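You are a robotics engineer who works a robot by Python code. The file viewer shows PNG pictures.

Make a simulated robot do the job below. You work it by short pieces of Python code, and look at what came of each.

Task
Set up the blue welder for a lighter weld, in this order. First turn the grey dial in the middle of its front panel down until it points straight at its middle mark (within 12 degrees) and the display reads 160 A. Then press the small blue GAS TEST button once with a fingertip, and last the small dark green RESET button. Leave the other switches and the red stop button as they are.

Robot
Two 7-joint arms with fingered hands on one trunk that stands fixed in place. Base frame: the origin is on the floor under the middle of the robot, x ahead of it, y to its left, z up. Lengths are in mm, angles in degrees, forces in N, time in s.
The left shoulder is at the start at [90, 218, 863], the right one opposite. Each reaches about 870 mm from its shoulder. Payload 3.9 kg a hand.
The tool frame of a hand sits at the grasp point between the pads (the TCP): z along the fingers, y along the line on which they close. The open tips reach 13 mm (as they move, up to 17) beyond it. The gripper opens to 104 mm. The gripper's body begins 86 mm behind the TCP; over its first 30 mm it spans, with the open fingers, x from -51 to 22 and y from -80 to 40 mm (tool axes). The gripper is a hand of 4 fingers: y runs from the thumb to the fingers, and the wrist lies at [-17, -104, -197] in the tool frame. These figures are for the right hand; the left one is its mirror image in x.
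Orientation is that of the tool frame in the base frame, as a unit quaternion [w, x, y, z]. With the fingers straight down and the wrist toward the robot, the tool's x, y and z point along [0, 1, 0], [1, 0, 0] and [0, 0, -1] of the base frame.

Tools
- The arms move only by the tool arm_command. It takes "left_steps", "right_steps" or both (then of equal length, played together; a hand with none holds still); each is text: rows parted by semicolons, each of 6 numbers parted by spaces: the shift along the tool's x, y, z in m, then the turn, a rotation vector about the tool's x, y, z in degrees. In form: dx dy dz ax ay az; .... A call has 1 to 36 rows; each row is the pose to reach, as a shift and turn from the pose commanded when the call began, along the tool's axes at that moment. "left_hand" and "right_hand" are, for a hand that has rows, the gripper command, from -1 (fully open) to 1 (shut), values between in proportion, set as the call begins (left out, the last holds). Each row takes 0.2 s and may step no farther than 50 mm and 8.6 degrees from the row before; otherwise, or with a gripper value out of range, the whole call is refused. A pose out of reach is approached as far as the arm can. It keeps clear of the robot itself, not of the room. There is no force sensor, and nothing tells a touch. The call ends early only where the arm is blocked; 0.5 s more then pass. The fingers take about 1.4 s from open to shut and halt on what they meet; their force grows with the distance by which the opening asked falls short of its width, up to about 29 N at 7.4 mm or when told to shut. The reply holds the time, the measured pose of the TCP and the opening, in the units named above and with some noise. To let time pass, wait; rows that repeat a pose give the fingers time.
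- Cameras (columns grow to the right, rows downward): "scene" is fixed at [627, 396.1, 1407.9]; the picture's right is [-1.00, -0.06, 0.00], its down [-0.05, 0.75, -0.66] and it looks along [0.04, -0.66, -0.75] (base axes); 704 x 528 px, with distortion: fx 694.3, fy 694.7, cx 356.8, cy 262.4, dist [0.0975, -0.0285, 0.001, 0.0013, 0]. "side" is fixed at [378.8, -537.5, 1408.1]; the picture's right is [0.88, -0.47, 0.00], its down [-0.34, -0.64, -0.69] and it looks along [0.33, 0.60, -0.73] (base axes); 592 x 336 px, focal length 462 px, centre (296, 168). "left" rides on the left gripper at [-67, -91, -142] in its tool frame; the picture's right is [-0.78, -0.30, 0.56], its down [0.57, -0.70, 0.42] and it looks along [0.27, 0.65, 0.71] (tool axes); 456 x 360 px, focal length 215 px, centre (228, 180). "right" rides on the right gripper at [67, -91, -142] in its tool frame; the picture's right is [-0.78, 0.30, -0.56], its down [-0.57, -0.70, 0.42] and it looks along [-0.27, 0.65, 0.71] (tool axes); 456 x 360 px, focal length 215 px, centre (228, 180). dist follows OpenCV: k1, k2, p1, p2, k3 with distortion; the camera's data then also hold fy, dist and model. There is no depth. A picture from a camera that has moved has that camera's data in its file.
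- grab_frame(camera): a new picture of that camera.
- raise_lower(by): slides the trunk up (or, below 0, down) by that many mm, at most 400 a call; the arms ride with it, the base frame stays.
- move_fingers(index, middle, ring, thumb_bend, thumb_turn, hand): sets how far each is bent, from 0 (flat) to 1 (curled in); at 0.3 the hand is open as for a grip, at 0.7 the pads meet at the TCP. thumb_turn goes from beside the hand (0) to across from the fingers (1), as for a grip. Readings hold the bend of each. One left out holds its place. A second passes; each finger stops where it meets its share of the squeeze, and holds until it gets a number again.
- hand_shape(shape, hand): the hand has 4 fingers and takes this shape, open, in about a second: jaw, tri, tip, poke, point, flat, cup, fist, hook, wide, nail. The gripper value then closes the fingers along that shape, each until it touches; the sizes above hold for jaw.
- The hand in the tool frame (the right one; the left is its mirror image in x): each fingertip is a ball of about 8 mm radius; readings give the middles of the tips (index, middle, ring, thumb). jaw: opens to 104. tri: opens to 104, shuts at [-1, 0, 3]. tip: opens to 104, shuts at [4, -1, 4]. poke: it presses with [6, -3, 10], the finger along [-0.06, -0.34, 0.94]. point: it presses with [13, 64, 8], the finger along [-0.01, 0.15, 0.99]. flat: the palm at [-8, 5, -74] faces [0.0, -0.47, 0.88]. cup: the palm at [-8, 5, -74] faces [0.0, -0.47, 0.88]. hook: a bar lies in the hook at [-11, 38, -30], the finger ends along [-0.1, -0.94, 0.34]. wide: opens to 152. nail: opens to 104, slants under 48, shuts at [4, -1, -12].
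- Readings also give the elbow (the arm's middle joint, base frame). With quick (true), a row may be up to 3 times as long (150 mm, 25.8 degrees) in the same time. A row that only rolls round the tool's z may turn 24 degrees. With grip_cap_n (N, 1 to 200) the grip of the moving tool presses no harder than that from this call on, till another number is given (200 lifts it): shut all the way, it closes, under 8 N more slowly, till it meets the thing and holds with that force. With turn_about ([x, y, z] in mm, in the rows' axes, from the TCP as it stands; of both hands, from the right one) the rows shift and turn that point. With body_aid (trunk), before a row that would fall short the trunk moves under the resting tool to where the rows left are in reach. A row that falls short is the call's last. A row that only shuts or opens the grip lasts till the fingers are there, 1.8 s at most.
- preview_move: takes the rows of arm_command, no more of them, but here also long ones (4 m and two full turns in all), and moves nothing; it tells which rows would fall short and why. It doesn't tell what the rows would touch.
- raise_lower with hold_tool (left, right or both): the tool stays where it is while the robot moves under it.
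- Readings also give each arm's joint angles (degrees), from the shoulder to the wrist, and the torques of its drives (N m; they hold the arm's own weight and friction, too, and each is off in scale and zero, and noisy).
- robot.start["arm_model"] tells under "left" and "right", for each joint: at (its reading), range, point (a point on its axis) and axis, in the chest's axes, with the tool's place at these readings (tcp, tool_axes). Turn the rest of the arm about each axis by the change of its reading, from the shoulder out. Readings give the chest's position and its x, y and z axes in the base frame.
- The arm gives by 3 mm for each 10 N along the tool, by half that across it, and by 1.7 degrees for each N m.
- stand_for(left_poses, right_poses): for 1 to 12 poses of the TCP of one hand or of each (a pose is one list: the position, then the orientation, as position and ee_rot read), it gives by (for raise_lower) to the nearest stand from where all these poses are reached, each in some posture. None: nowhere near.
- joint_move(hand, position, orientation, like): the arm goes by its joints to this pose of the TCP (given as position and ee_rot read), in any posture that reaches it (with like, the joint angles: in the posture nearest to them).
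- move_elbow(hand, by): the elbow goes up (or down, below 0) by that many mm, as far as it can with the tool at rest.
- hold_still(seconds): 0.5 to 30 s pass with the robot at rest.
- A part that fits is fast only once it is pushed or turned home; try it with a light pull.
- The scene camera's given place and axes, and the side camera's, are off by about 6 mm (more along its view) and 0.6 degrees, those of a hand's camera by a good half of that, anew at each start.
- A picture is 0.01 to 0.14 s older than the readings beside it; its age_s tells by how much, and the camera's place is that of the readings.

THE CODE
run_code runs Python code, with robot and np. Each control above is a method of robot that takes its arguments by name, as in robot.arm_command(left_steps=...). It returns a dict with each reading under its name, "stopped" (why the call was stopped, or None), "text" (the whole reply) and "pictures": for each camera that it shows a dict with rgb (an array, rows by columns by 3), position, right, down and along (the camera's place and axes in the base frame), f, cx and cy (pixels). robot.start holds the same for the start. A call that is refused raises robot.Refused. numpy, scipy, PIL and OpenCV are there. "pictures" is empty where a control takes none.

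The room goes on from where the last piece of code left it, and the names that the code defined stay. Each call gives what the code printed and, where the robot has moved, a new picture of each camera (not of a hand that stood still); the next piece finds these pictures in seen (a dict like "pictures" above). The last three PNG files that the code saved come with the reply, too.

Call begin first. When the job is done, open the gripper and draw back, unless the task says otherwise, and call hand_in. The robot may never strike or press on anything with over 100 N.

Request:
begin()

```text
The code runs in /workdir/runs/start0.
time: 0.0
left_position: [496.5, 160.9, 907.2]
left_ee_rot: [0.001, 0.707, 0.707, 0.001]
left_width: 103.9
left_shape: jaw
left_bend: [0.3, 0.3, 0.3, 0.3, 0.98]
left_fingertips: [[-11.5, 59.3, 3.0], [10.8, 59.9, 3.7], [34.7, 59.9, 0.5], [-0.1, -59.5, 1.9]]
left_joint angles: [78.0, 72.2, -29.5, 105.7, -100.7, 103.3, -134.0]
left_joint torques: [12.31, 4.19, 7.59, -2.32, 0.01, -0.53, 0.12]
left_elbow: [267.8, 437.6, 920.9]
right_position: [533.3, -289.2, 850.8]
right_ee_rot: [0.0, 0.707, 0.708, 0.001]
right_width: 103.6
right_shape: jaw
right_bend: [0.3, 0.3, 0.3, 0.3, 0.98]
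right_fingertips: [[11.6, 59.4, 3.7], [-11.6, 59.4, 3.8], [-35.2, 59.3, -0.8], [-0.1, -60.7, 0.8]]
right_joint angles: [56.9, 92.8, -26.3, 102.7, -91.8, 82.0, -152.2]
right_joint torques: [10.78, 7.68, 8.58, -2.11, 0.52, -0.82, 0.04]
right_elbow: [172.5, -494.0, 913.6]
trunk travel left (down, up): [-300.0, 640.0]
chest position: [0.5, 0.2, 847.5]
chest axes: [[1.0, 0.0, -0.0001], [0.0, 1.0, 0.0], [0.0001, 0.0, 1.0]]
at 0 s; pictures: scene, right, left, side
```

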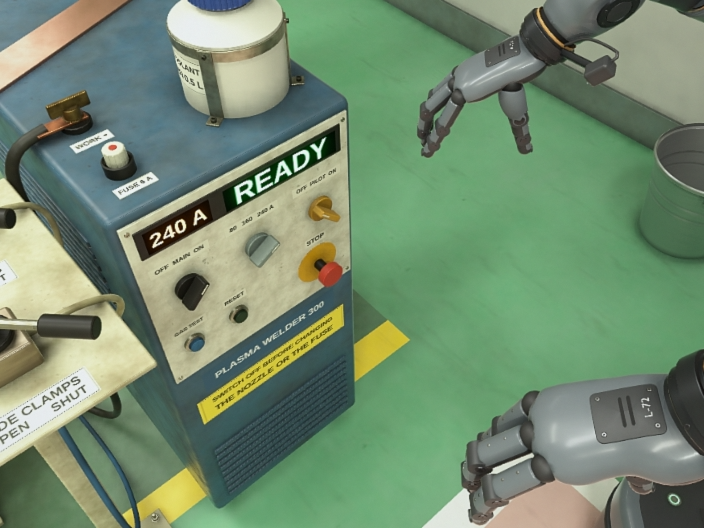

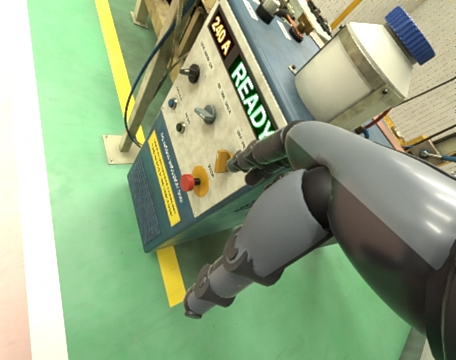

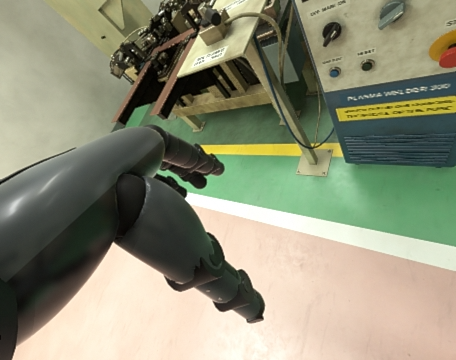

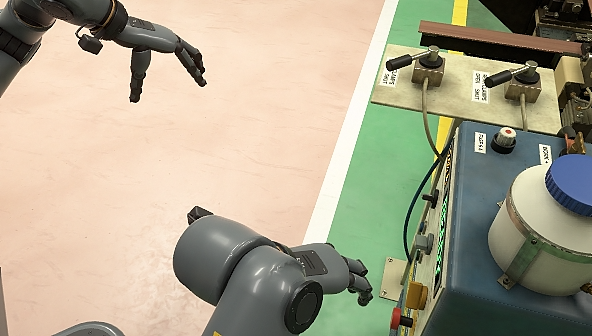

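```python
import cv2, json
from PIL import Image
print(robot.start.keys())
print(robot.start['arm_model'])
P=robot.start['pictures']
for k,v in P.items():
    print(k,{a:(b if a!='rgb' else b.shape) for a,b in v.items()})
def crop(p,box,s,name):
    im=Image.fromarray(p['rgb']).crop(box)
    im=im.resize((im.width*s,im.height*s),Image.LANCZOS); im.save(name)
crop(P['scene'],(110,110,370,400),4,'a.png')
crop(P['right'],(120,0,320,260),4,'b.png')
crop(P['side'],(370,110,520,336),4,'c.png')
```

```text
dict_keys(['stopped', 'text', 'time', 'left_position', 'left_ee_rot', 'left_width', 'left_shape', 'left_bend', 'left_fingertips', 'left_joint angles', 'left_joint torques', 'left_elbow', 'right_position', 'right_ee_rot', 'right_width', 'right_shape', 'right_bend', 'right_fingertips', 'right_joint angles', 'right_joint torques', 'right_elbow', 'trunk travel left (down, up)', 'chest position', 'chest axes', 'pictures', 'arm_model'])
{'left': {'at': [77.99, 72.2, -29.51, 105.71, -100.68, 103.29, -134.04], 'range': [[-66.0, 170.0], [-23.0, 147.0], [-147.0, 147.0], [2.0, 144.0], [-164.0, 164.0], [-115.0, 115.0], [-172.0, 172.0]], 'point': [[69.9, 153.6, 0.1], [90.0, 218.3, 15.6], [138.6, 289.2, 26.7], [269.3, 440.0, 72.0], [333.9, 383.2, 145.3], [391.9, 178.2, 255.6], [425.0, 178.3, 211.7]], 'axis': [[0.0, -0.9554, -0.2955], [0.208, -0.289, 0.9345], [-0.5609, -0.8179, -0.1281], [0.5949, -0.2906, -0.7494], [-0.4023, 0.6995, -0.5906], [0.5736, 0.6954, 0.4329], [-0.602, -0.0005, 0.7985]], 'slides': [False, False, False, False, False, False, False], 'tcp': [496.4, 161.5, 59.1], 'tool_axes': [[-0.0006, 1.0, 0.0002], [1.0, 0.0006, 0.0002], [0.0002, 0.0002, -1.0]]}, 'right': {'at': [56.86, 92.82, -26.28, 102.68, -91.77, 81.97, -152.16], 'range': [[-66.0, 170.0], [-23.0, 147.0], [-147.0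, 147.0], [2.0, 144.0], [-164.0, 164.0], [-115.0, 115.0], [-172.0, 172.0]], 'point': [[69.9, -153.5, 0.1], [87.1, -220.3, 9.0], [105.1, -304.0, 22.6], [172.4, -491.8, 68.0], [269.4, -467.7, 120.9], [427.9, -305.9, 199.9], [461.0, -305.9, 155.9]], 'axis': [[0.0, -0.9553, 0.2956], [-0.5466, -0.2475, -0.8], [0.2077, -0.9655, 0.1568], [-0.4854, 0.0374, 0.8735], [0.783, 0.4632, 0.4153], [-0.3739, 0.8839, -0.2809], [0.6017, 0.0007, -0.7987]], 'slides': [False, False, False, False, False, False, False], 'tcp': [532.3, -289.0, 3.3], 'tool_axes': [[-0.001, 1.0, 0.0001], [1.0, 0.001, -0.0001], [-0.0001, 0.0001, -1.0]]}}
scene {'position': array([ 627. ,  396.1, 1407.9]), 'right': array([-0.998 , -0.0631,  0.    ]), 'down': array([-0.0475,  0.7509, -0.6587]), 'along': array([ 0.0416, -0.6574, -0.7524]), 'f': 694.3, 'cx': 356.8, 'cy': 262.4, 'fy': 694.7, 'dist': array([ 0.0975, -0.0285,  0.001 ,  0.0013,  0.    ]), 'model': 'radial', 'age_s': 0.026, 'rgb': (528, 704, 3)}
right {'position': array([ 441.3, -221.6,  993. ]), 'right': array([ 0.2963, -0.7753,  0.5578]), 'down': array([-0.7007, -0.5733, -0.4247]), 'along': array([ 0.649 , -0.265 , -0.7131]), 'f': 214.9, 'cx': 228.0, 'cy': 180.0, 'age_s': 0.039, 'rgb': (360, 456, 3)}
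left {'position': array([ 406.1,   94.8, 1049.1]), 'right': array([-0.2962, -0.7762, -0.5565]), 'down': array([-0.7021,  0.5719, -0.4243]), 'along': array([ 0.6476,  0.265 , -0.7144]), 'f': 214.9, 'cx': 228.0, 'cy': 180.0, 'age_s': 0.05, 'rgb': (360, 456, 3)}
side {'position': array([ 378.8, -537.5, 1408.1]), 'right': array([ 0.8806, -0.4738,  0.    ]), 'down': array([-0.3447, -0.6406, -0.6862]), 'along': array([ 0.3251,  0.6042, -0.7275]), 'f': 461.6, 'cx': 296.0, 'cy': 168.0, 'age_s': 0.048, 'rgb': (336, 592, 3)}
at 0 s; pictures: a.png, b.png, c.png
```

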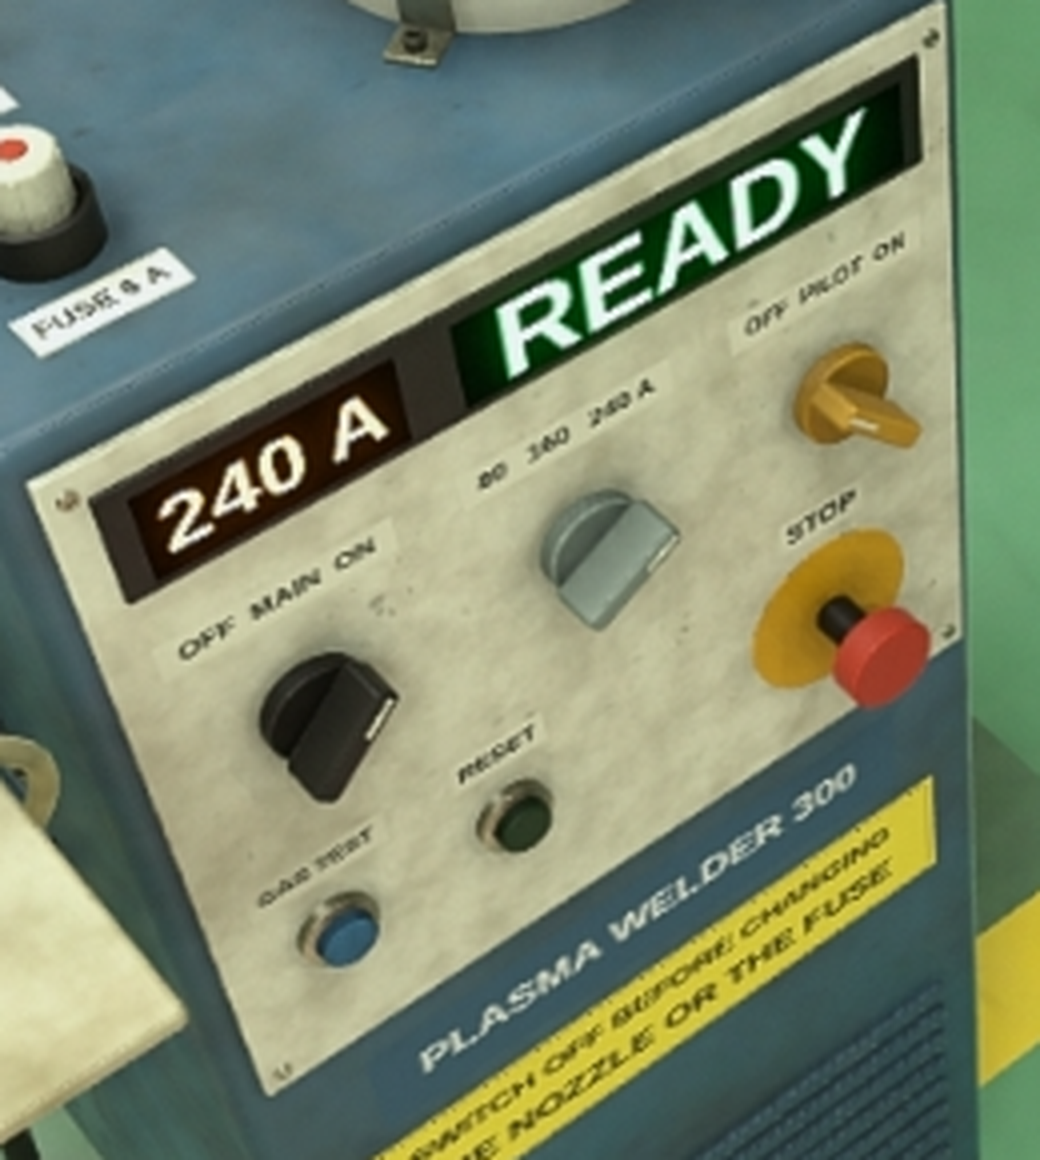

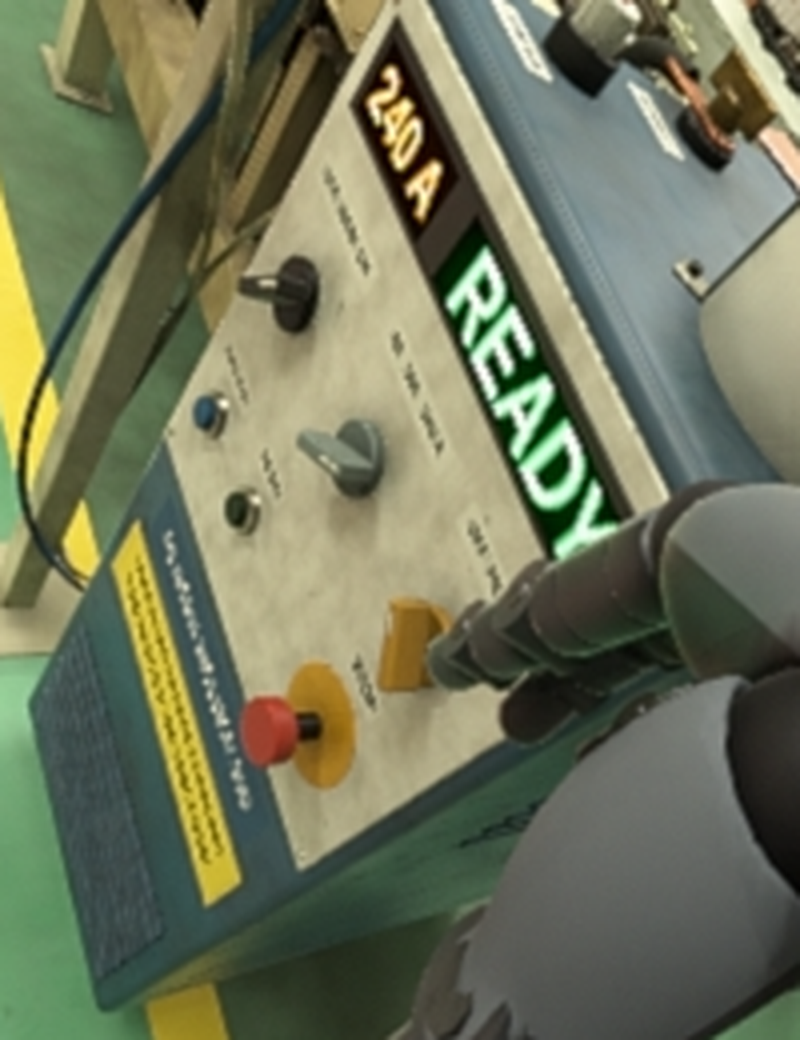

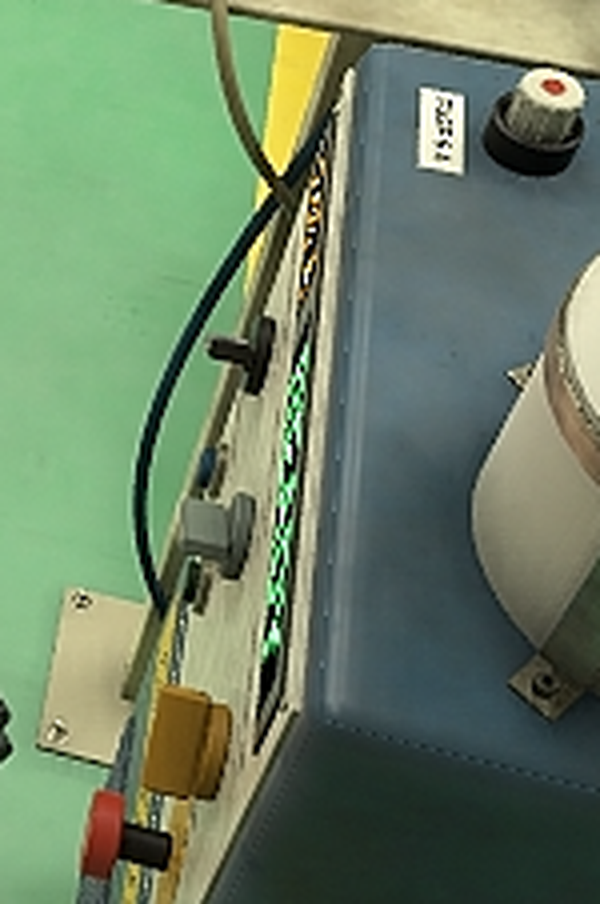

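```python
from scipy.spatial.transform import Rotation as Rot
np.set_printoptions(precision=2,suppress=True)
def ray(p,u,v):
    fx=p['f']; fy=p.get('fy',fx)
    if 'dist' in p:
        K=np.array([[fx,0,p['cx']],[0,fy,p['cy']],[0,0,1]])
        x,y=cv2.undistortPoints(np.array([[[u,v]]],float),K,np.array(p['dist']))[0,0]
    else:
        x,y=(u-p['cx'])/fx,(v-p['cy'])/fy
    d=x*np.array(p['right'])+y*np.array(p['down'])+np.array(p['along'])
    return np.array(p['position']),d/np.linalg.norm(d)
def proj(p,X):
    X=np.atleast_2d(X)-p['position']
    c=np.stack([X@p['right'],X@p['down'],X@p['along']],1)
    fx=p['f']; fy=p.get('fy',fx)
    K=np.array([[fx,0,p['cx']],[0,fy,p['cy']],[0,0,1]])
    return cv2.projectPoints(c,np.zeros(3),np.zeros(3),K,np.array(p.get('dist',np.zeros(5)),float))[0][:,0]
def tri(obs):
    A=np.zeros((3,3));b=np.zeros(3);rs=[]
    for p,u,v in obs:
        o,d=ray(p,u,v);M=np.eye(3)-np.outer(d,d);A+=M;b+=M@o;rs.append((o,M))
    X=np.linalg.solve(A,b)
    return X,[round(float(np.linalg.norm(M@(X-o))),1) for o,M in rs]
S=lambda u,v:(P['scene'],110+u/4-.5,110+v/4-.5)
Rr=lambda u,v:(P['right'],120+u/4-.5,v/4-.5)
Sd=lambda u,v:(P['side'],370+u/4-.5,110+v/4-.5)
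L=lambda u,v:(P['left'],u,v)
for n,o in dict(blue=[S(347,935),Rr(202,412),L(334,72),Sd(203,467)],green=[S(523,822),Rr(235,511),L(367,65),Sd(190,580)],red=[S(888,662),Rr(256,732),Sd(95,835)],
  BL=[S(272,1096),Rr(165,440),L(325,92)],BR=[S(960,637),Rr(303,868)],TL=[S(28,484),Sd(350,68)],TR=[S(945,3),Sd(298,710)],
  dialtip=[S(640,585),Rr(312,445),Sd(185,530)],dispTL=[S(90,497),Rr(398,15)],dispBL=[S(130,603),Rr(350,105)]).items():
    print(n,*tri(o))
crop(P['left'],(290,0,456,130),6,'a.png')
```

```text
blue [ 889.76 -141.25  605.  ] [5.6, 2.1, 6.3, 5.5]
green [ 838.64 -194.38  603.56] [6.1, 1.9, 5.8, 5.1]
red [ 713.38 -280.51  600.35] [5.0, 6.6, 6.9]
BL [ 920.65 -116.76  537.13] [3.4, 3.8, 6.0]
BR [ 687.61 -345.04  546.2 ] [2.8, 2.8]
TL [ 928.4  -123.1   851.22] [3.7, 3.7]
TR [ 693.58 -359.75  849.85] [4.8, 4.8]
dialtip [ 788.58 -216.02  714.85] [6.0, 7.9, 8.4]
dispTL [ 912.44 -127.68  841.26] [1.6, 1.6]
dispBL [ 911.63 -127.2   797.5 ] [1.9, 1.9]
at 0 s; pictures: a.png
```

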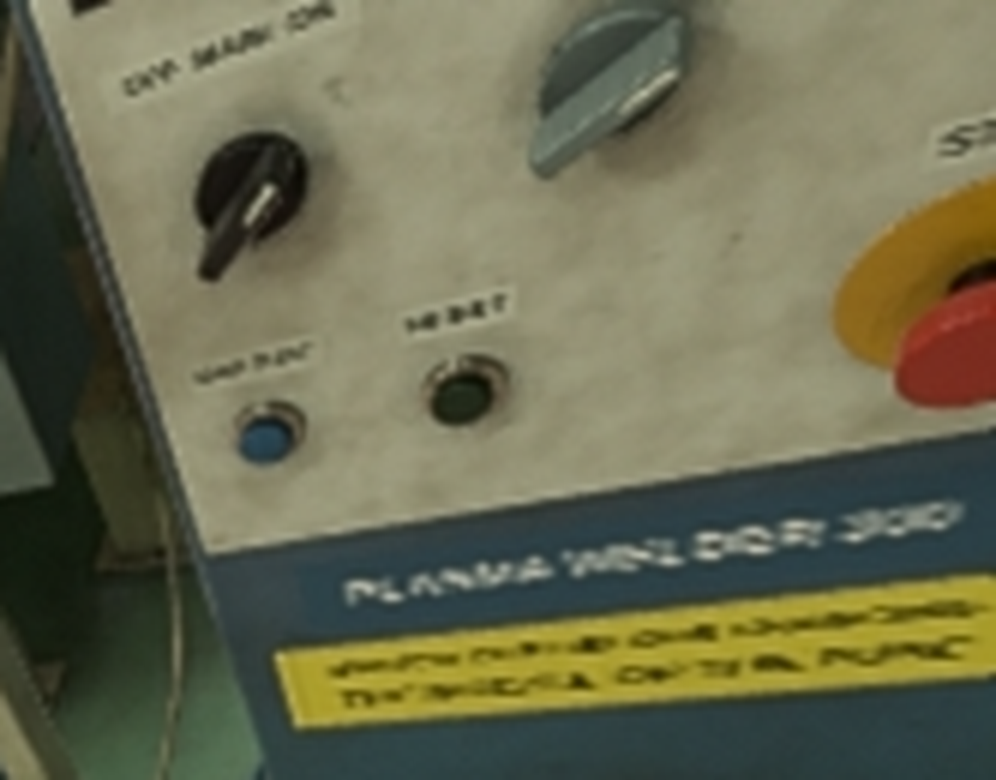

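```python
sc=lambda u,v:(P['scene'],u,v)
sd=lambda u,v:(P['side'],u,v)
print('table corner',*tri([sc(156,364),sd(371,101)]))
print('lever end',*tri([sc(98,327),sd(388,65)]))
print('fuse',*tri([sc(113,147),sd(508,132)]))
n_in=np.array([1,-1,0])/2**.5; up=np.array([0,0,1.]); rt=np.cross(n_in,up)
print(rt)
def quat(R):
    x,y,z,w=Rot.from_matrix(R).as_quat(); return [w,x,y,z]
def mat(q): return Rot.from_quat([q[1],q[2],q[3],q[0]]).as_matrix()
def Rroll(a,n=None):
    # tool z into the panel; tool y at a degrees clockwise from up (seen from the front)
    z=n_in if n is None else n
    r=np.cross(z,up); r/=np.linalg.norm(r); u=np.cross(r,z)
    y=np.cos(np.radians(a))*u+np.sin(np.radians(a))*r
    return np.stack([np.cross(y,z),y,z],1)
D=np.array([795,-222,715.])
for hand in ['left','right']:
    for a0 in [-90,90]:
        poses=[list(D-n_in*d)+quat(Rroll(a0+a)) for d,a in [(80,55),(0,55),(0,25),(0,-5),(80,0)]]
        r=robot.stand_for(**{hand+'_poses':poses})
        print(hand,a0,r['text'])
```

```text
table corner [850.18  32.23 830.27] [4.5, 4.5]
lever end [885.08  39.47 898.85] [4.2, 4.2]
fuse [ 944.75 -208.29  898.31] [4.2, 4.2]
[-0.71 -0.71  0.  ]
left -90 by: None
left 90 by: None
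right -90 by: -200.0
right 90 by: None
at 0 s; pictures: scene, side
```

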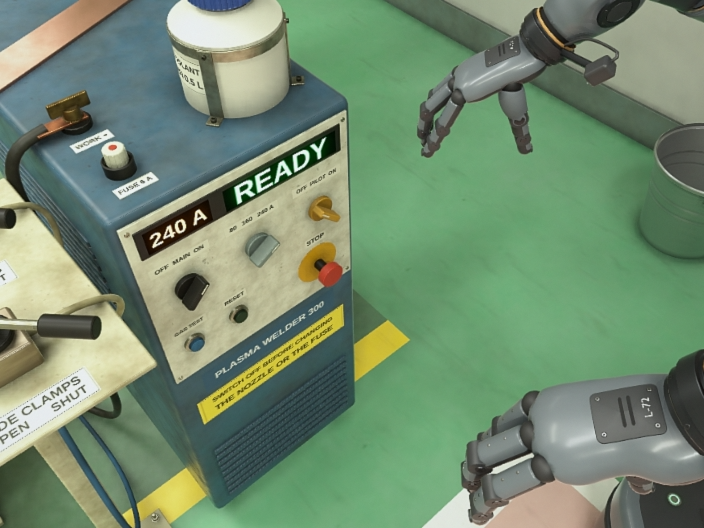

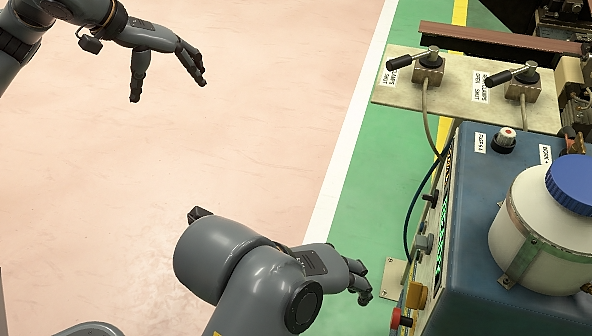

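```python
from scipy.optimize import least_squares
AM=robot.start['arm_model']
def fk(hand,q,chest):
    m=AM[hand]; R=np.eye(3); t=np.zeros(3); pts=[]
    for i in range(7):
        p=np.array(m['point'][i]); a=np.array(m['axis'][i]); a=a/np.linalg.norm(a)
        pts.append(R@p+t+chest)
        Ri=Rot.from_rotvec(a*np.radians(q[i]-m['at'][i])).as_matrix()
        t=R@(p-Ri@p)+t; R=R@Ri
    return R@np.array(m['tcp'])+t+chest, R@np.array(m['tool_axes']).T, np.array(pts)
def ik(hand,p,R,chest,q0,w=0.02):
    rg=np.array(AM[hand]['range']); mid=rg.mean(1)
    def f(q):
        a,b,_=fk(hand,q,chest)
        return np.r_[a-p,Rot.from_matrix(b@R.T).as_rotvec()*300,w*(q-q0)]
    s=least_squares(f,np.clip(q0,rg[:,0]+3,rg[:,1]-3),bounds=(rg[:,0]+2,rg[:,1]-2))
    return s.x,np.linalg.norm(s.fun[:6])
q0=np.array(AM['right']['at'])
rng=np.random.default_rng(0)
for cz in [847,747,647,560]:
    ch=np.array([0.5,0,cz])
    print('chest',cz)
    q=q0
    for d,a in [(100,-35),(0,-35),(0,-65),(0,-95),(80,-90)]:
        q,e=ik('right',D-n_in*d,Rroll(a),ch,q)
        print(d,a,q,round(e,1),fk('right',q,ch)[2][3])
```

```text
chest 847
100 -35 [ 108.18   14.28 -138.53   77.12 -162.    101.83  -76.05] 0.0 [ 370.25 -162.05  928.31]
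0 -35 [ 102.31   15.21 -145.     60.48 -162.     87.64  -72.84] 8.9 [ 377.39 -178.78  898.97]
0 -65 [ 111.51   21.16 -145.     73.24 -162.     71.8   -97.4 ] 16.6 [ 367.87 -192.98  954.67]
0 -95 [ 117.82   27.13 -145.     78.68 -158.44   52.01 -125.59] 0.0 [ 354.38 -212.54  993.45]
80 -90 [ 122.27   24.55 -140.89   90.27 -155.52   65.41 -121.79] 0.0 [ 344.54 -191.54 1011.56]
chest 747
100 -35 [ 120.6    23.85 -134.71   87.46 -162.     98.18  -81.92] 0.0 [ 348.01 -187.71  904.11]
0 -35 [ 115.8    22.52 -144.8    72.03 -162.     84.48  -75.03] 0.0 [ 360.07 -193.02  877.67]
0 -65 [ 123.94   28.7  -145.     81.39 -162.     66.19 -100.59] 6.1 [ 338.88 -211.49  923.46]
0 -95 [ 129.53   33.23 -145.     81.79 -151.32   44.4  -134.6 ] 0.0 [ 319.67 -226.26  951.89]
80 -90 [ 134.82   31.37 -140.86   93.96 -149.24   57.44 -129.46] 0.0 [ 303.29 -208.52  972.39]
chest 647
100 -35 [ 130.44   33.25 -130.67   92.05 -162.     91.59  -90.36] 0.0 [ 314.79 -218.72  858.67]
0 -35 [ 126.44   30.13 -141.92   76.79 -162.     78.04  -81.87] 0.0 [ 330.79 -213.59  836.53]
0 -65 [ 134.51   34.79 -145.     83.16 -159.45   57.41 -106.73] 0.0 [ 302.31 -227.76  872.96]
0 -95 [ 138.63   38.11 -145.     78.48 -138.77   35.26 -150.24] 0.0 [ 284.75 -239.39  889.89]
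80 -90 [ 144.97   37.25 -141.01   91.77 -139.85   48.08 -142.06] 0.0 [ 260.66 -226.64  911.74]
chest 560
100 -35 [ 136.08   40.95 -125.47   91.61 -162.     84.47 -100.16] 0.0 [ 287.36 -247.93  799.14]
0 -35 [ 132.86   36.59 -137.53   76.17 -162.     70.77  -90.62] 0.0 [ 305.12 -235.17  782.1 ]
0 -65 [ 141.8    37.81 -145.     78.92 -152.93   47.82 -115.61] 0.0 [ 273.27 -234.48  813.82]
0 -95 [ 143.78   41.   -145.     71.3  -122.27   28.53 -170.  ] 3.7 [ 262.51 -248.3   820.9 ]
80 -90 [ 151.39   40.51 -141.52   84.99 -127.19   40.11 -157.99] 0.0 [ 231.27 -237.32  843.96]
at 0 s; pictures: none, as the robot has not moved
```

```python
def ik_all(hand,p,R,chest,n=14):
    rg=np.array(AM[hand]['range']); mid=rg.mean(1); half=(rg[:,1]-rg[:,0])/2
    out=[]
    for k in range(n):
        s0=rng.uniform(rg[:,0]+10,rg[:,1]-10)
        def f(q):
            a,b,_=fk(hand,q,chest)
            return np.r_[a-p,Rot.from_matrix(b@R.T).as_rotvec()*300,2*((q-mid)/half)**3]
        s=least_squares(f,s0,bounds=(rg[:,0]+1,rg[:,1]-1),max_nfev=60)
        e=np.linalg.norm(s.fun[:6])
        if e<1.5 and not any(np.abs(s.x-o).max()<10 for o in out): out.append(s.x)
    return out
import time
t0=time.time()
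for cz in [847,647]:
    ch=np.array([0.5,0,cz])
    for a in [-35,-90]:
        for q in ik_all('right',D,Rroll(a),ch,8):
            pts=fk('right',q,ch)[2]
            print(cz,a,q.round(),pts[3].round(),pts[6].round())
print(time.time()-t0)
```

```text
847 -35 [ 44.  24. -39.  53. -88. -59.  83.] [ 301. -292.  672.] [ 648. -153.  666.]
847 -35 [  34.    6.  -12.   76.   79.   41. -122.] [ 264. -229.  624.] [ 648. -153.  666.]
847 -90 [ 116.   30. -142.   79. -163.   56. -123.] [ 357. -226.  986.] [ 637. -165.  732.]
847 -90 [ 36.  18. -24.  74. -45. -36. -17.] [ 274. -281.  641.] [ 637. -165.  732.]
847 -90 [ 48.  40. -52.  77. -33. -47.   7.] [ 302. -357.  715.] [ 637. -165.  732.]
847 -90 [ 54.  45. -63.  78. -29. -50.  15.] [ 312. -371.  748.] [ 637. -165.  732.]
647 -35 [ 52. -21.  36.  89. 132.   2. 146.] [289. -99. 486.] [ 648. -153.  666.]
647 -35 [ 49.  16. -14.  69. -83. -40.  51.] [ 322. -258.  489.] [ 648. -153.  666.]
647 -35 [ 72.  48. -70.  74. -40. -69.  69.] [ 342. -359.  628.] [ 648. -153.  666.]
647 -35 [  58.   39.  -34.   89.  135.   60. -144.] [ 333. -345.  563.] [ 648. -153.  666.]
647 -90 [ 90.  61. -87.  89.   5. -53.  12.] [ 321. -387.  720.] [ 637. -165.  732.]
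647 -90 [ 73.  54. -62.  88.  -0. -55.  -5.] [ 330. -382.  650.] [ 637. -165.  732.]
647 -90 [  86.   60.  -63.   85. -163.   54.  165.] [ 323. -385.  715.] [ 637. -165.  732.]
647 -90 [ 66.  48. -50.  86.  -4. -56. -14.] [ 334. -368.  611.] [ 637. -165.  732.]
2.5261003971099854
at 0 s; pictures: none, as the robot has not moved
```

```python
st={'r':robot.start}
def upd(r):
    if 'right_position' in r: st['r']=r
    if r.get('stopped'): print('STOPPED',r['stopped'])
    return r
def pose(hand='right'):
    r=st['r']; return np.array(r[hand+'_position'],float),mat(r[hand+'_ee_rot'])
def show(hand='right'):
    r=st['r']
    print('t',r['time'],{k[len(hand)+1:]:v for k,v in r.items() if k.startswith(hand+'_')},r['chest position'])
cmd={h:pose(h) for h in ['left','right']}
def rows_to(hand,way,step=25,astep=6):
    p0,R0=cmd[hand]; p,R=p0,R0; rows=[]
    for p1,R1 in way:
        p1=np.array(p1,float)
        rv=Rot.from_matrix(R.T@R1).as_rotvec()
        n=max(1,int(np.ceil(max(np.linalg.norm(p1-p)/step,np.degrees(np.linalg.norm(rv))/astep)-1e-6)))
        for i in range(1,n+1):
            pi=p+(p1-p)*i/n; Ri=R@Rot.from_rotvec(rv*i/n).as_matrix()
            rows.append(np.r_[R0.T@(pi-p0)/1000,Rot.from_matrix(R0.T@Ri).as_rotvec(degrees=True)])
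        p,R=p1,R1
    return '; '.join(' '.join('%.5f'%x for x in r) for r in rows),(p,R)
def go(hand,way,step=25,astep=6,grip=None,**kw):
    s,end=rows_to(hand,way,step,astep)
    a={hand+'_steps':s}
    if grip is not None: a[hand+'_hand']=grip
    r=upd(robot.arm_command(**a,**kw))
    cmd[hand]=end
    p,R=pose(hand)
    print('at',p,'err',p-end[0],'rot err',Rot.from_matrix(R@end[1].T).as_rotvec(degrees=True),'w',r[hand+'_width'])
    if r.get('stopped'): print(r['text']); cmd[hand]=(p,R)
    return r
p,R=cmd['right']
r=go('right',[([430,-240,851],R)])
r=upd(robot.raise_lower(by=-150))
cmd={h:pose(h) for h in ['left','right']}
show(); show('left')
ch=np.array(st['r']['chest position'])
qa=np.array(st['r']['right_joint angles'])
pt=D-n_in*230
for q in ik_all('right',pt,Rroll(-35),ch,14):
    print(q.round(),fk('right',q,ch)[2][3].round())
```

```text
at [ 428.9 -237.6  849. ] err [-1.1  2.4 -2. ] rot err [0. 0. 0.] w 103.9
t 3.9 {'position': [429.1, -240.1, 699.3], 'ee_rot': [0.0, 0.707, 0.708, 0.001], 'width': 103.9, 'shape': 'jaw', 'bend': [0.3, 0.3, 0.3, 0.3, 0.98], 'fingertips': [[11.6, 59.4, 3.7], [-11.6, 59.4, 3.8], [-34.9, 59.9, -0.3], [-0.1, -60.7, 0.8]], 'joint angles': [50.4, 116.5, -20.5, 123.5, -74.4, 71.5, -142.2], 'joint torques': [5.84, 6.49, 6.35, -4.39, 0.43, -0.85, 0.08], 'elbow': [76.7, -484.7, 833.2]} [0.4, 0.3, 699.2]
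t 3.9 {'position': [496.4, 161.0, 757.5], 'ee_rot': [0.001, 0.707, 0.707, 0.001], 'width': 103.9, 'shape': 'jaw', 'bend': [0.3, 0.3, 0.3, 0.3, 0.98], 'fingertips': [[-11.5, 59.3, 3.0], [10.8, 59.9, 3.7], [34.7, 59.9, 0.5], [-0.1, -59.5, 1.9]], 'joint angles': [77.8, 72.2, -29.6, 105.8, -100.7, 103.1, -134.0], 'joint torques': [11.73, 4.79, 7.58, -2.08, 0.01, -0.56, 0.13], 'elbow': [270.0, 439.5, 774.8]} [0.4, 0.3, 699.2]
[ 40.  13. -43.  93. -77. -72.  36.] [ 285. -241.  495.]
[  42.   18.  -40.  114.  114.   78. -163.] [ 296. -267.  511.]
[ 50.  23. -54.  94. -65. -84.  40.] [ 318. -277.  541.]
[ 142.    9. -135.   96. -136.  101.  -78.] [276. -92. 916.]
at 4 s; pictures: scene, right, left, side
```

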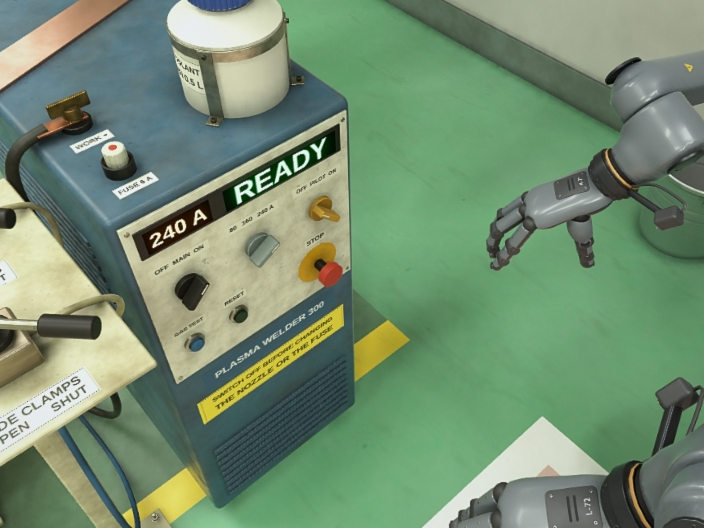

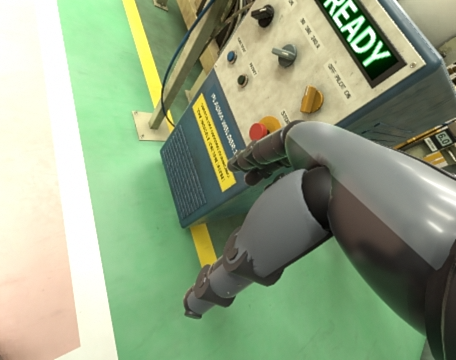

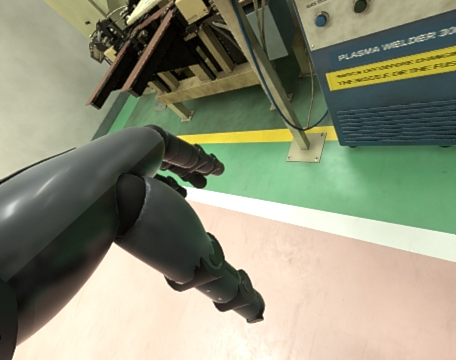

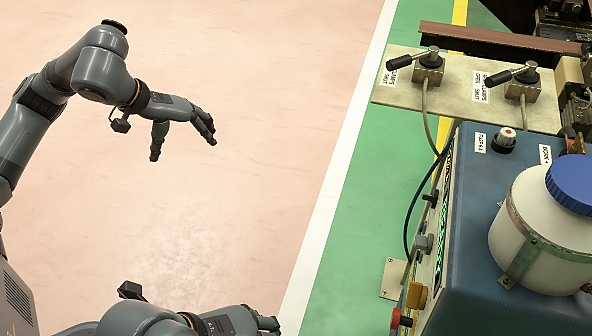

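```python
V=[dict(P),dict(seen)]
box=np.array([[x,y,z] for x in(-51,25) for y in(-69,75) for z in(-129,12)]+[[67,-91,-142]])
def path_check(qa,qb):
    for s in np.linspace(0,1,11):
        q=qa+(qb-qa)*s; p,R,pts=fk('right',q,ch)
        W=p+box@R.T
        print(round(s,1),p.round(),'panel gap',round(735-(W@n_in).max()),'ymax',W[:,1].max().round(),'elbow',pts[3].round())
pt=np.array([560,-110,720.])
qb,e=ik('right',pt,Rroll(-35),ch,np.array([45,20,-48,94,-70,-75,38.]));print(qb,e)
path_check(qa,qb)
```

```text
[ 34.53  26.33 -47.44 113.78 -71.39 -80.12  30.81] 0.0030761374422682303
0.0 [ 430. -239.  700.] panel gap 173 ymax -172.0 elbow [  76. -482.  834.]
0.1 [ 470. -164.  705.] panel gap 167 ymax -131.0 elbow [ 111. -493.  805.]
0.2 [ 496. -100.  729.] panel gap 173 ymax -65.0 elbow [ 145. -498.  771.]
0.3 [513. -56. 767.] panel gap 192 ymax -32.0 elbow [ 176. -495.  735.]
0.4 [527. -36. 806.] panel gap 201 ymax -7.0 elbow [ 203. -486.  697.]
0.5 [540. -39. 836.] panel gap 228 ymax 25.0 elbow [ 226. -471.  658.]
0.6 [554. -57. 848.] panel gap 240 ymax 29.0 elbow [ 243. -449.  620.]
0.7 [566. -80. 839.] panel gap 239 ymax 23.0 elbow [ 256. -422.  583.]
0.8 [ 573. -100.  811.] panel gap 215 ymax 34.0 elbow [ 263. -389.  549.]
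0.9 [ 572. -111.  768.] panel gap 218 ymax 33.0 elbow [ 265. -352.  519.]
1.0 [ 560. -110.  720.] panel gap 249 ymax 26.0 elbow [ 262. -312.  493.]
at 4 s; pictures: none, as the robot has not moved
```

```python
p,R=cmd['left']
Rl=Rot.from_euler('z',-25,degrees=True).as_matrix()@Rot.from_euler('y',-25,degrees=True).as_matrix()@R
s,_=rows_to('left',[([540,260,800],Rl)])
print(robot.preview_move(left_steps=s)['text'])
r=go('left',[([540,260,800],Rl)])
r=upd(robot.joint_move(hand='right',position=list(pt),orientation=quat(Rroll(-35)),like=list(qb)))
cmd['right']=(pt,Rroll(-35)); show()
```

```text
left hand would fall short: row 6 (row 6: joint 7 at its end (1 is at the shoulder); short by 10.0 mm and 4.0 degrees; another posture of the arm reaches the last pose; with body_aid the robot looks for a place from which the rows are in reach)
left fingertips at the last pose, as now bent (base frame): [[585.0, 227.0, 821.0], [596.0, 247.0, 820.0], [604.0, 269.0, 824.0], [491.0, 283.0, 772.0]]
at [534.9 252.  796.2] err [-5.1 -8.  -3.8] rot err [0.42 2.14 2.76] w 103.9
Traceback (most recent call last):
  File "code8", line 7, in <module>
    r=upd(robot.joint_move(hand='right',position=list(pt),orientation=quat(Rroll(-35)),like=list(qb)))
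          ~~~~~~~~~~~~~~~~^^^^^^^^^^^^^^^^^^^^^^^^^^^^^^^^^^^^^^^^^^^^^^^^^^^^^^^^^^^^^^^^^^^^^^^^^^^
Refused: it found no way there; nothing moved
at 6 s; pictures: scene, left, side
```

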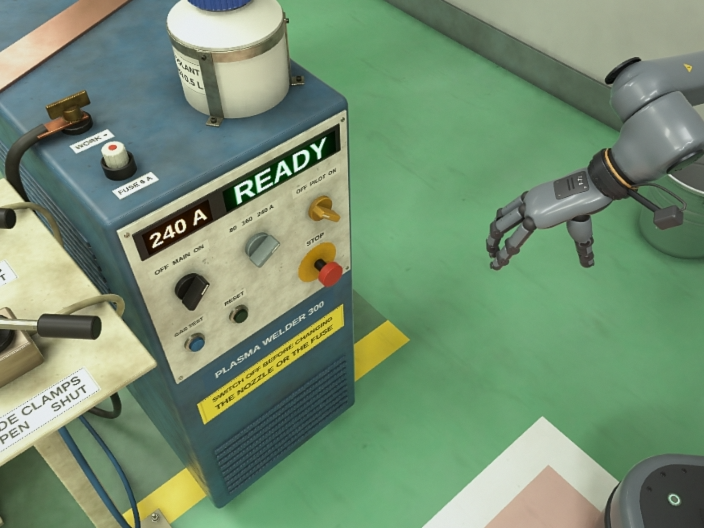

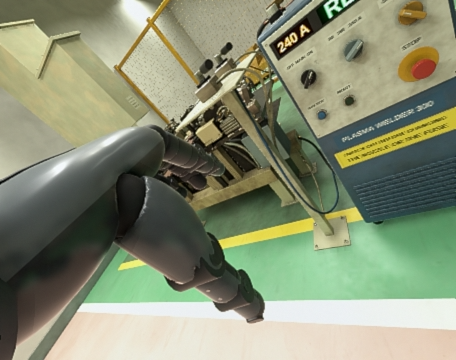

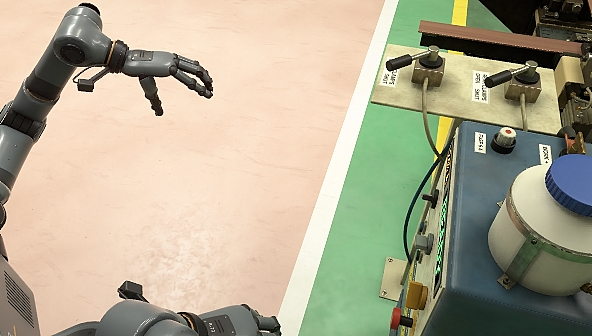

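```python
cmd['left']=pose('left')
V.append(dict(seen))
qb2=np.array([50,35,-50,100,-45,-55,10.])
print(fk('right',qb2,ch)[:2])
path_check(qa,qb2)
def jm(q):
    p,R,_=fk('right',q,np.array(st['r']['chest position']))
    R=Rot.from_matrix(R).as_matrix()
    try:
        r=upd(robot.joint_move(hand='right',position=[float(x) for x in p],orientation=[float(x) for x in quat(R)],like=[float(x) for x in q]))
    except robot.Refused as e:
        print('refused',e); return False
    cmd['right']=(p,R); show(); return True
jm(qa+(qb2-qa)*0.4)
```

```text
(array([690.44, -60.02, 730.84]), array([[ 0.32,  0.44,  0.84],
       [ 0.21,  0.83, -0.51],
       [-0.93,  0.34,  0.17]]))
0.0 [ 430. -239.  700.] panel gap 173 ymax -172.0 elbow [  76. -482.  834.]
0.1 [ 466. -171.  715.] panel gap 164 ymax -138.0 elbow [ 108. -492.  808.]
0.2 [ 494. -115.  747.] panel gap 164 ymax -80.0 elbow [ 140. -496.  781.]
0.3 [520. -77. 788.] panel gap 173 ymax -50.0 elbow [ 172. -495.  752.]
0.4 [547. -59. 828.] panel gap 168 ymax -34.0 elbow [ 201. -487.  723.]
0.5 [577. -58. 857.] panel gap 180 ymax -6.0 elbow [ 229. -473.  693.]
0.6 [609. -66. 867.] panel gap 190 ymax 11.0 elbow [ 253. -455.  664.]
0.7 [640. -77. 857.] panel gap 188 ymax 13.0 elbow [ 275. -430.  637.]
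0.8 [667. -82. 828.] panel gap 159 ymax 26.0 elbow [ 292. -402.  611.]
0.9 [685. -77. 784.] panel gap 151 ymax 49.0 elbow [ 306. -369.  587.]
1.0 [690. -60. 731.] panel gap 172 ymax 74.0 elbow [ 315. -334.  567.]
t 9.2 {'position': [545.9, -60.1, 827.1], 'ee_rot': [0.628, -0.564, -0.298, -0.446], 'width': 103.9, 'shape': 'jaw', 'bend': [0.3, 0.3, 0.3, 0.3, 0.98], 'fingertips': [[11.6, 59.4, 3.7], [-11.6, 59.4, 3.8], [-34.9, 59.9, -0.3], [-0.1, -60.7, 0.8]], 'joint angles': [-16.6, 137.2, 33.1, 110.8, -131.5, -16.1, 23.1], 'joint torques': [8.76, 3.33, 6.78, -6.06, 0.44, -0.21, -0.15], 'elbow': [134.4, -412.0, 910.0]} [-0.4, 0.1, 698.0]
at 9 s; pictures: scene, right, side
```

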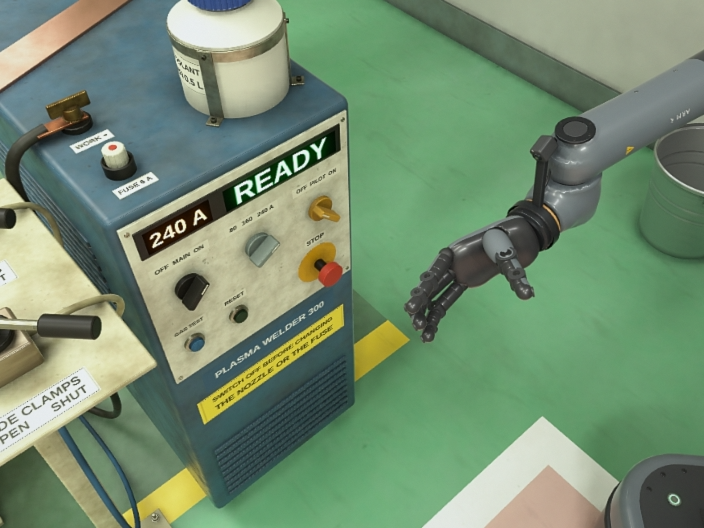

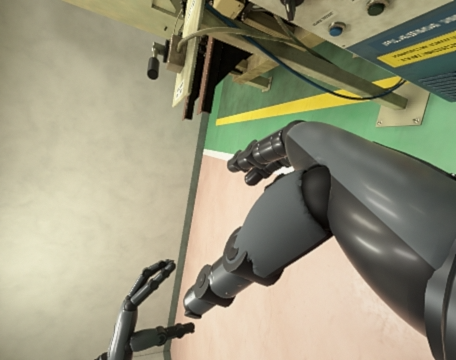

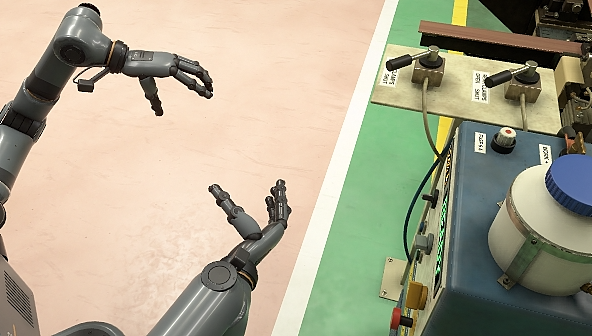

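```python
V.append(dict(seen))
qa=np.array(st['r']['right_joint angles'])
qb3,e=ik('right',D-n_in*190,Rroll(-70),ch,qb2); print(qb3,e)
path_check(qa,qb3)
jm(qb3)
```

```text
[ 48.81  28.2  -48.07 103.6  -39.85 -74.81   0.98] 0.0031074665063344346
0.0 [547. -59. 828.] panel gap 169 ymax -33.0 elbow [ 134. -411.  910.]
0.1 [ 544. -122.  882.] panel gap 139 ymax -81.0 elbow [ 112. -450.  875.]
0.2 [ 537. -186.  923.] panel gap 119 ymax -125.0 elbow [ 100. -481.  829.]
0.3 [ 532. -250.  946.] panel gap 106 ymax -174.0 elbow [ 101. -501.  778.]
0.4 [ 534. -307.  947.] panel gap 96 ymax -225.0 elbow [ 114. -509.  724.]
0.5 [ 548. -350.  927.] panel gap 59 ymax -236.0 elbow [ 139. -505.  672.]
0.6 [ 574. -367.  889.] panel gap 30 ymax -224.0 elbow [ 172. -487.  626.]
0.7 [ 609. -351.  841.] panel gap 20 ymax -194.0 elbow [ 210. -457.  590.]
0.8 [ 643. -295.  792.] panel gap 39 ymax -141.0 elbow [ 250. -415.  564.]
0.9 [ 665. -204.  748.] panel gap 96 ymax -54.0 elbow [ 286. -363.  551.]
1.0 [661. -88. 715.] panel gap 194 ymax 59.0 elbow [ 316. -304.  549.]
t 13.2 {'position': [660.4, -88.2, 712.2], 'ee_rot': [0.689, 0.381, 0.597, -0.154], 'width': 104.0, 'shape': 'jaw', 'bend': [0.3, 0.3, 0.3, 0.3, 0.98], 'fingertips': [[11.6, 59.4, 3.7], [-11.6, 59.4, 3.8], [-34.9, 59.9, -0.3], [-0.1, -60.7, 0.8]], 'joint angles': [97.0, 51.4, -101.6, 111.2, -5.8, -90.4, 42.6], 'joint torques': [14.94, 4.59, 8.9, -1.32, -0.66, -0.74, 0.07], 'elbow': [345.2, -341.7, 786.3]} [0.7, 1.1, 699.0]
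at 13 s; pictures: scene, right, side
```

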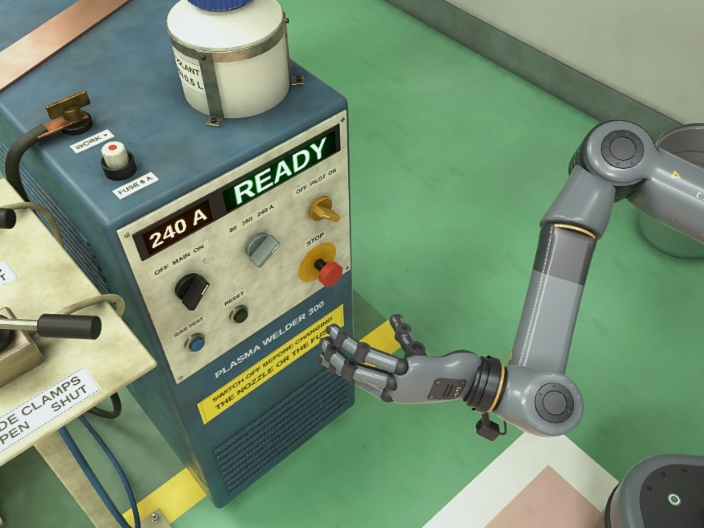

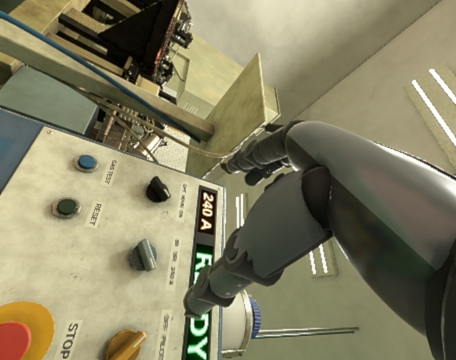

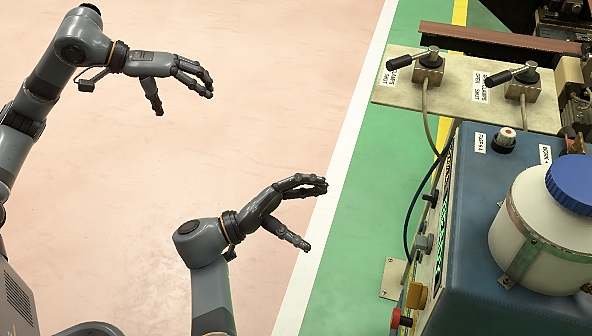

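```python
V.append(dict(seen))
path_check(qa,np.array(st['r']['right_joint angles']))
d=np.abs(cv2.GaussianBlur(seen['scene']['rgb'],(5,5),0).astype(float)-cv2.GaussianBlur(P['scene']['rgb'],(5,5),0))[0:300,0:350]
print('diff max',d.max(),d.mean())
crop(seen['right'],(0,120,260,360),4,'a.png')
r=go('right',[(D-n_in*110,Rroll(-90))])
show()
V.append(dict(r['pictures'])); print(r['pictures'].keys())
```

```text
0.0 [547. -59. 828.] panel gap 169 ymax -33.0 elbow [ 134. -411.  910.]
0.1 [ 542. -121.  885.] panel gap 149 ymax -76.0 elbow [ 107. -443.  885.]
0.2 [ 534. -182.  932.] panel gap 145 ymax -112.0 elbow [  95. -471.  850.]
0.3 [ 532. -241.  961.] panel gap 127 ymax -155.0 elbow [  99. -491.  810.]
0.4 [ 543. -289.  966.] panel gap 112 ymax -184.0 elbow [ 120. -501.  773.]
0.5 [ 569. -315.  947.] panel gap 72 ymax -178.0 elbow [ 154. -501.  742.]
0.6 [ 606. -309.  910.] panel gap 51 ymax -162.0 elbow [ 198. -488.  724.]
0.7 [ 644. -267.  863.] panel gap 61 ymax -121.0 elbow [ 244. -465.  720.]
0.8 [ 667. -203.  811.] panel gap 98 ymax -56.0 elbow [ 287. -431.  730.]
0.9 [ 672. -135.  760.] panel gap 149 ymax 10.0 elbow [ 323. -389.  753.]
1.0 [660. -88. 715.] panel gap 194 ymax 59.0 elbow [ 345. -341.  786.]
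diff max 28.0 0.6672412698412699
at [ 718.6 -143.3  714.7] err [ 1.38  0.92 -0.3 ] rot err [-0.07  0.03 -0.  ] w 104.0
t 14.3 {'position': [718.6, -143.3, 714.7], 'ee_rot': [0.653, 0.27, 0.653, -0.271], 'width': 104.0, 'shape': 'jaw', 'bend': [0.3, 0.3, 0.3, 0.3, 0.98], 'fingertips': [[11.6, 59.4, 3.7], [-11.6, 59.4, 3.8], [-34.9, 59.9, -0.3], [-0.1, -60.7, 0.8]], 'joint angles': [101.4, 58.4, -104.3, 105.9, 5.8, -70.7, 25.5], 'joint torques': [15.97, 4.81, 8.86, -2.29, -0.8, -0.55, 0.09], 'elbow': [322.4, -365.4, 805.2]} [0.5, 0.1, 695.1]
dict_keys([])
at 14 s; pictures: scene, right, side, a.png
```

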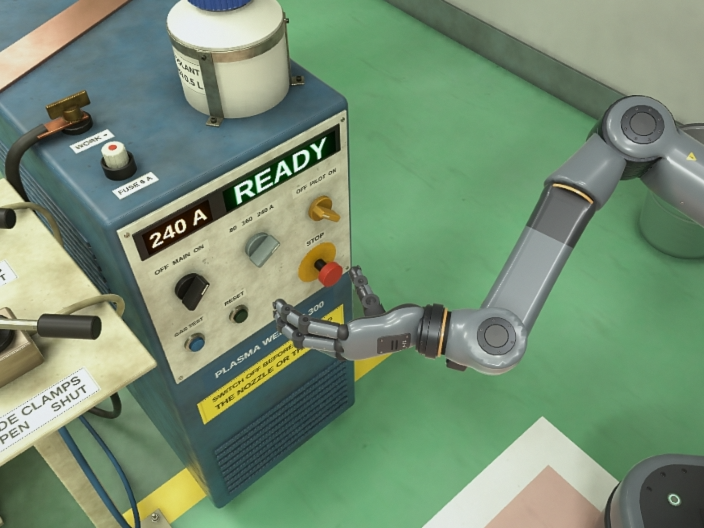

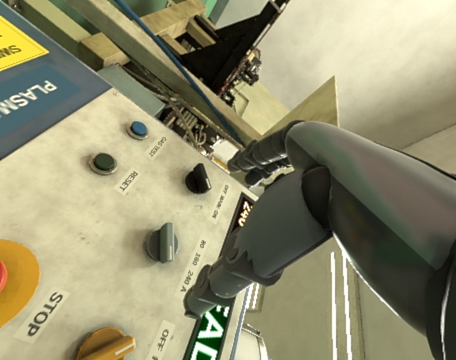

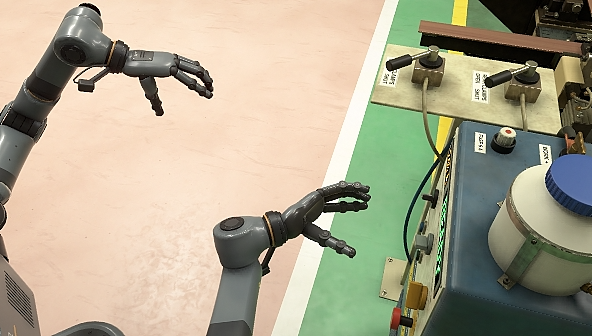

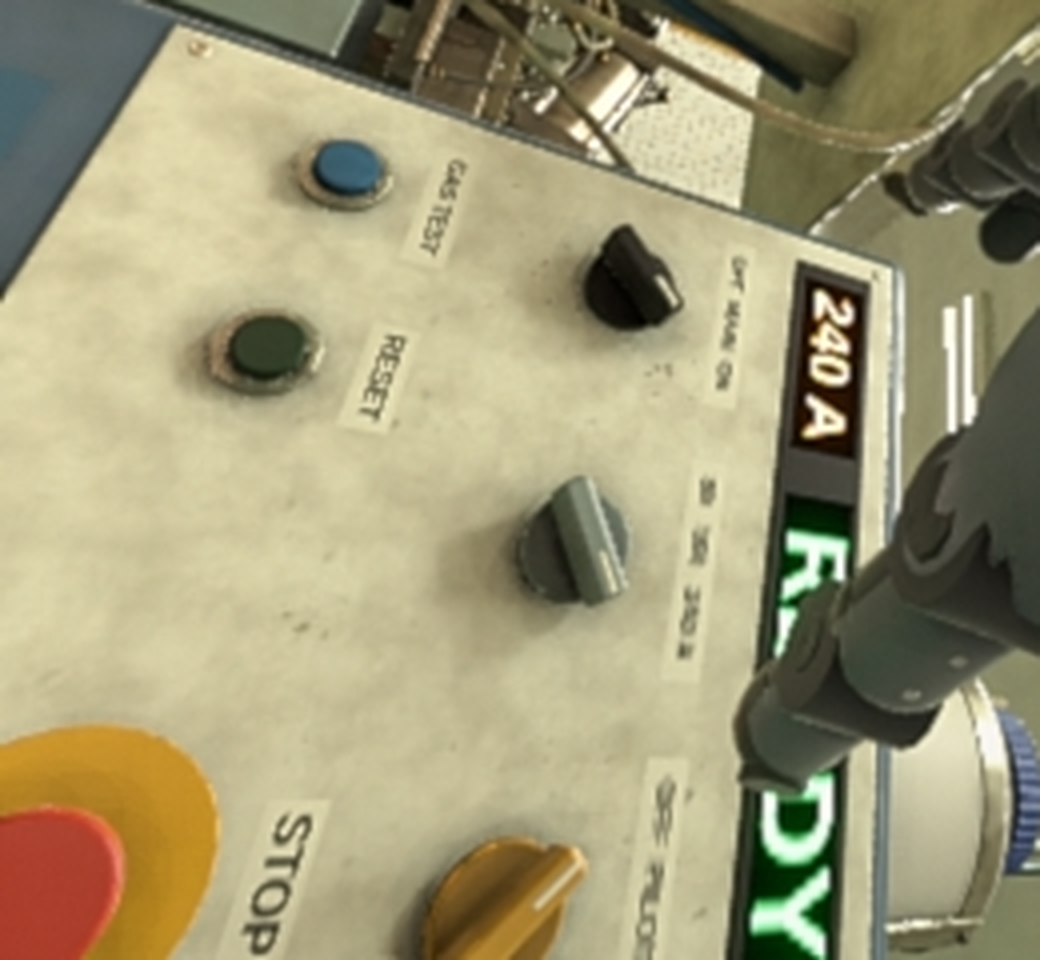

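```python
def grab(c):
    r=robot.grab_frame(camera=c); return r['pictures'][c]
RV=[V[0]['right'],V[1]['right'],V[4]['right'],seen['right']]
for p_,R_ in [(D-n_in*110-rt*50+up*50,Rroll(-75)),(D-n_in*110,Rroll(-35)),(D-n_in*120-rt*60-up*40,Rroll(-50))]:
    r=go('right',[(p_,R_)]); print(r['right_joint angles'])
    upd(robot.hold_still(seconds=0.5))
    RV.append(grab('right'))
for i,k in enumerate([4,5,6]):
    crop(RV[k],(0,60,300,360),4,'abc'[i]+'.png')
```

```text
at [ 754.7 -108.7  765.8] err [2.13 0.16 0.8 ] rot err [0.1  0.17 0.16] w 104.0
[101.0, 49.9, -100.0, 93.0, 1.2, -70.9, 35.9]
at [ 717.6 -145.3  715.5] err [ 0.38 -1.08  0.5 ] rot err [ 0.39 -0.02  0.45] w 104.0
[87.9, 48.6, -99.5, 92.1, -23.9, -94.1, 76.1]
at [753.3 -93.7 677.2] err [0.73 1.02 2.2 ] rot err [ 0.18 -0.25  0.  ] w 104.0
[88.6, 38.8, -101.6, 81.7, -18.6, -85.6, 65.6]
at 20 s; pictures: scene, right, side, a.png, b.png, c.png
```

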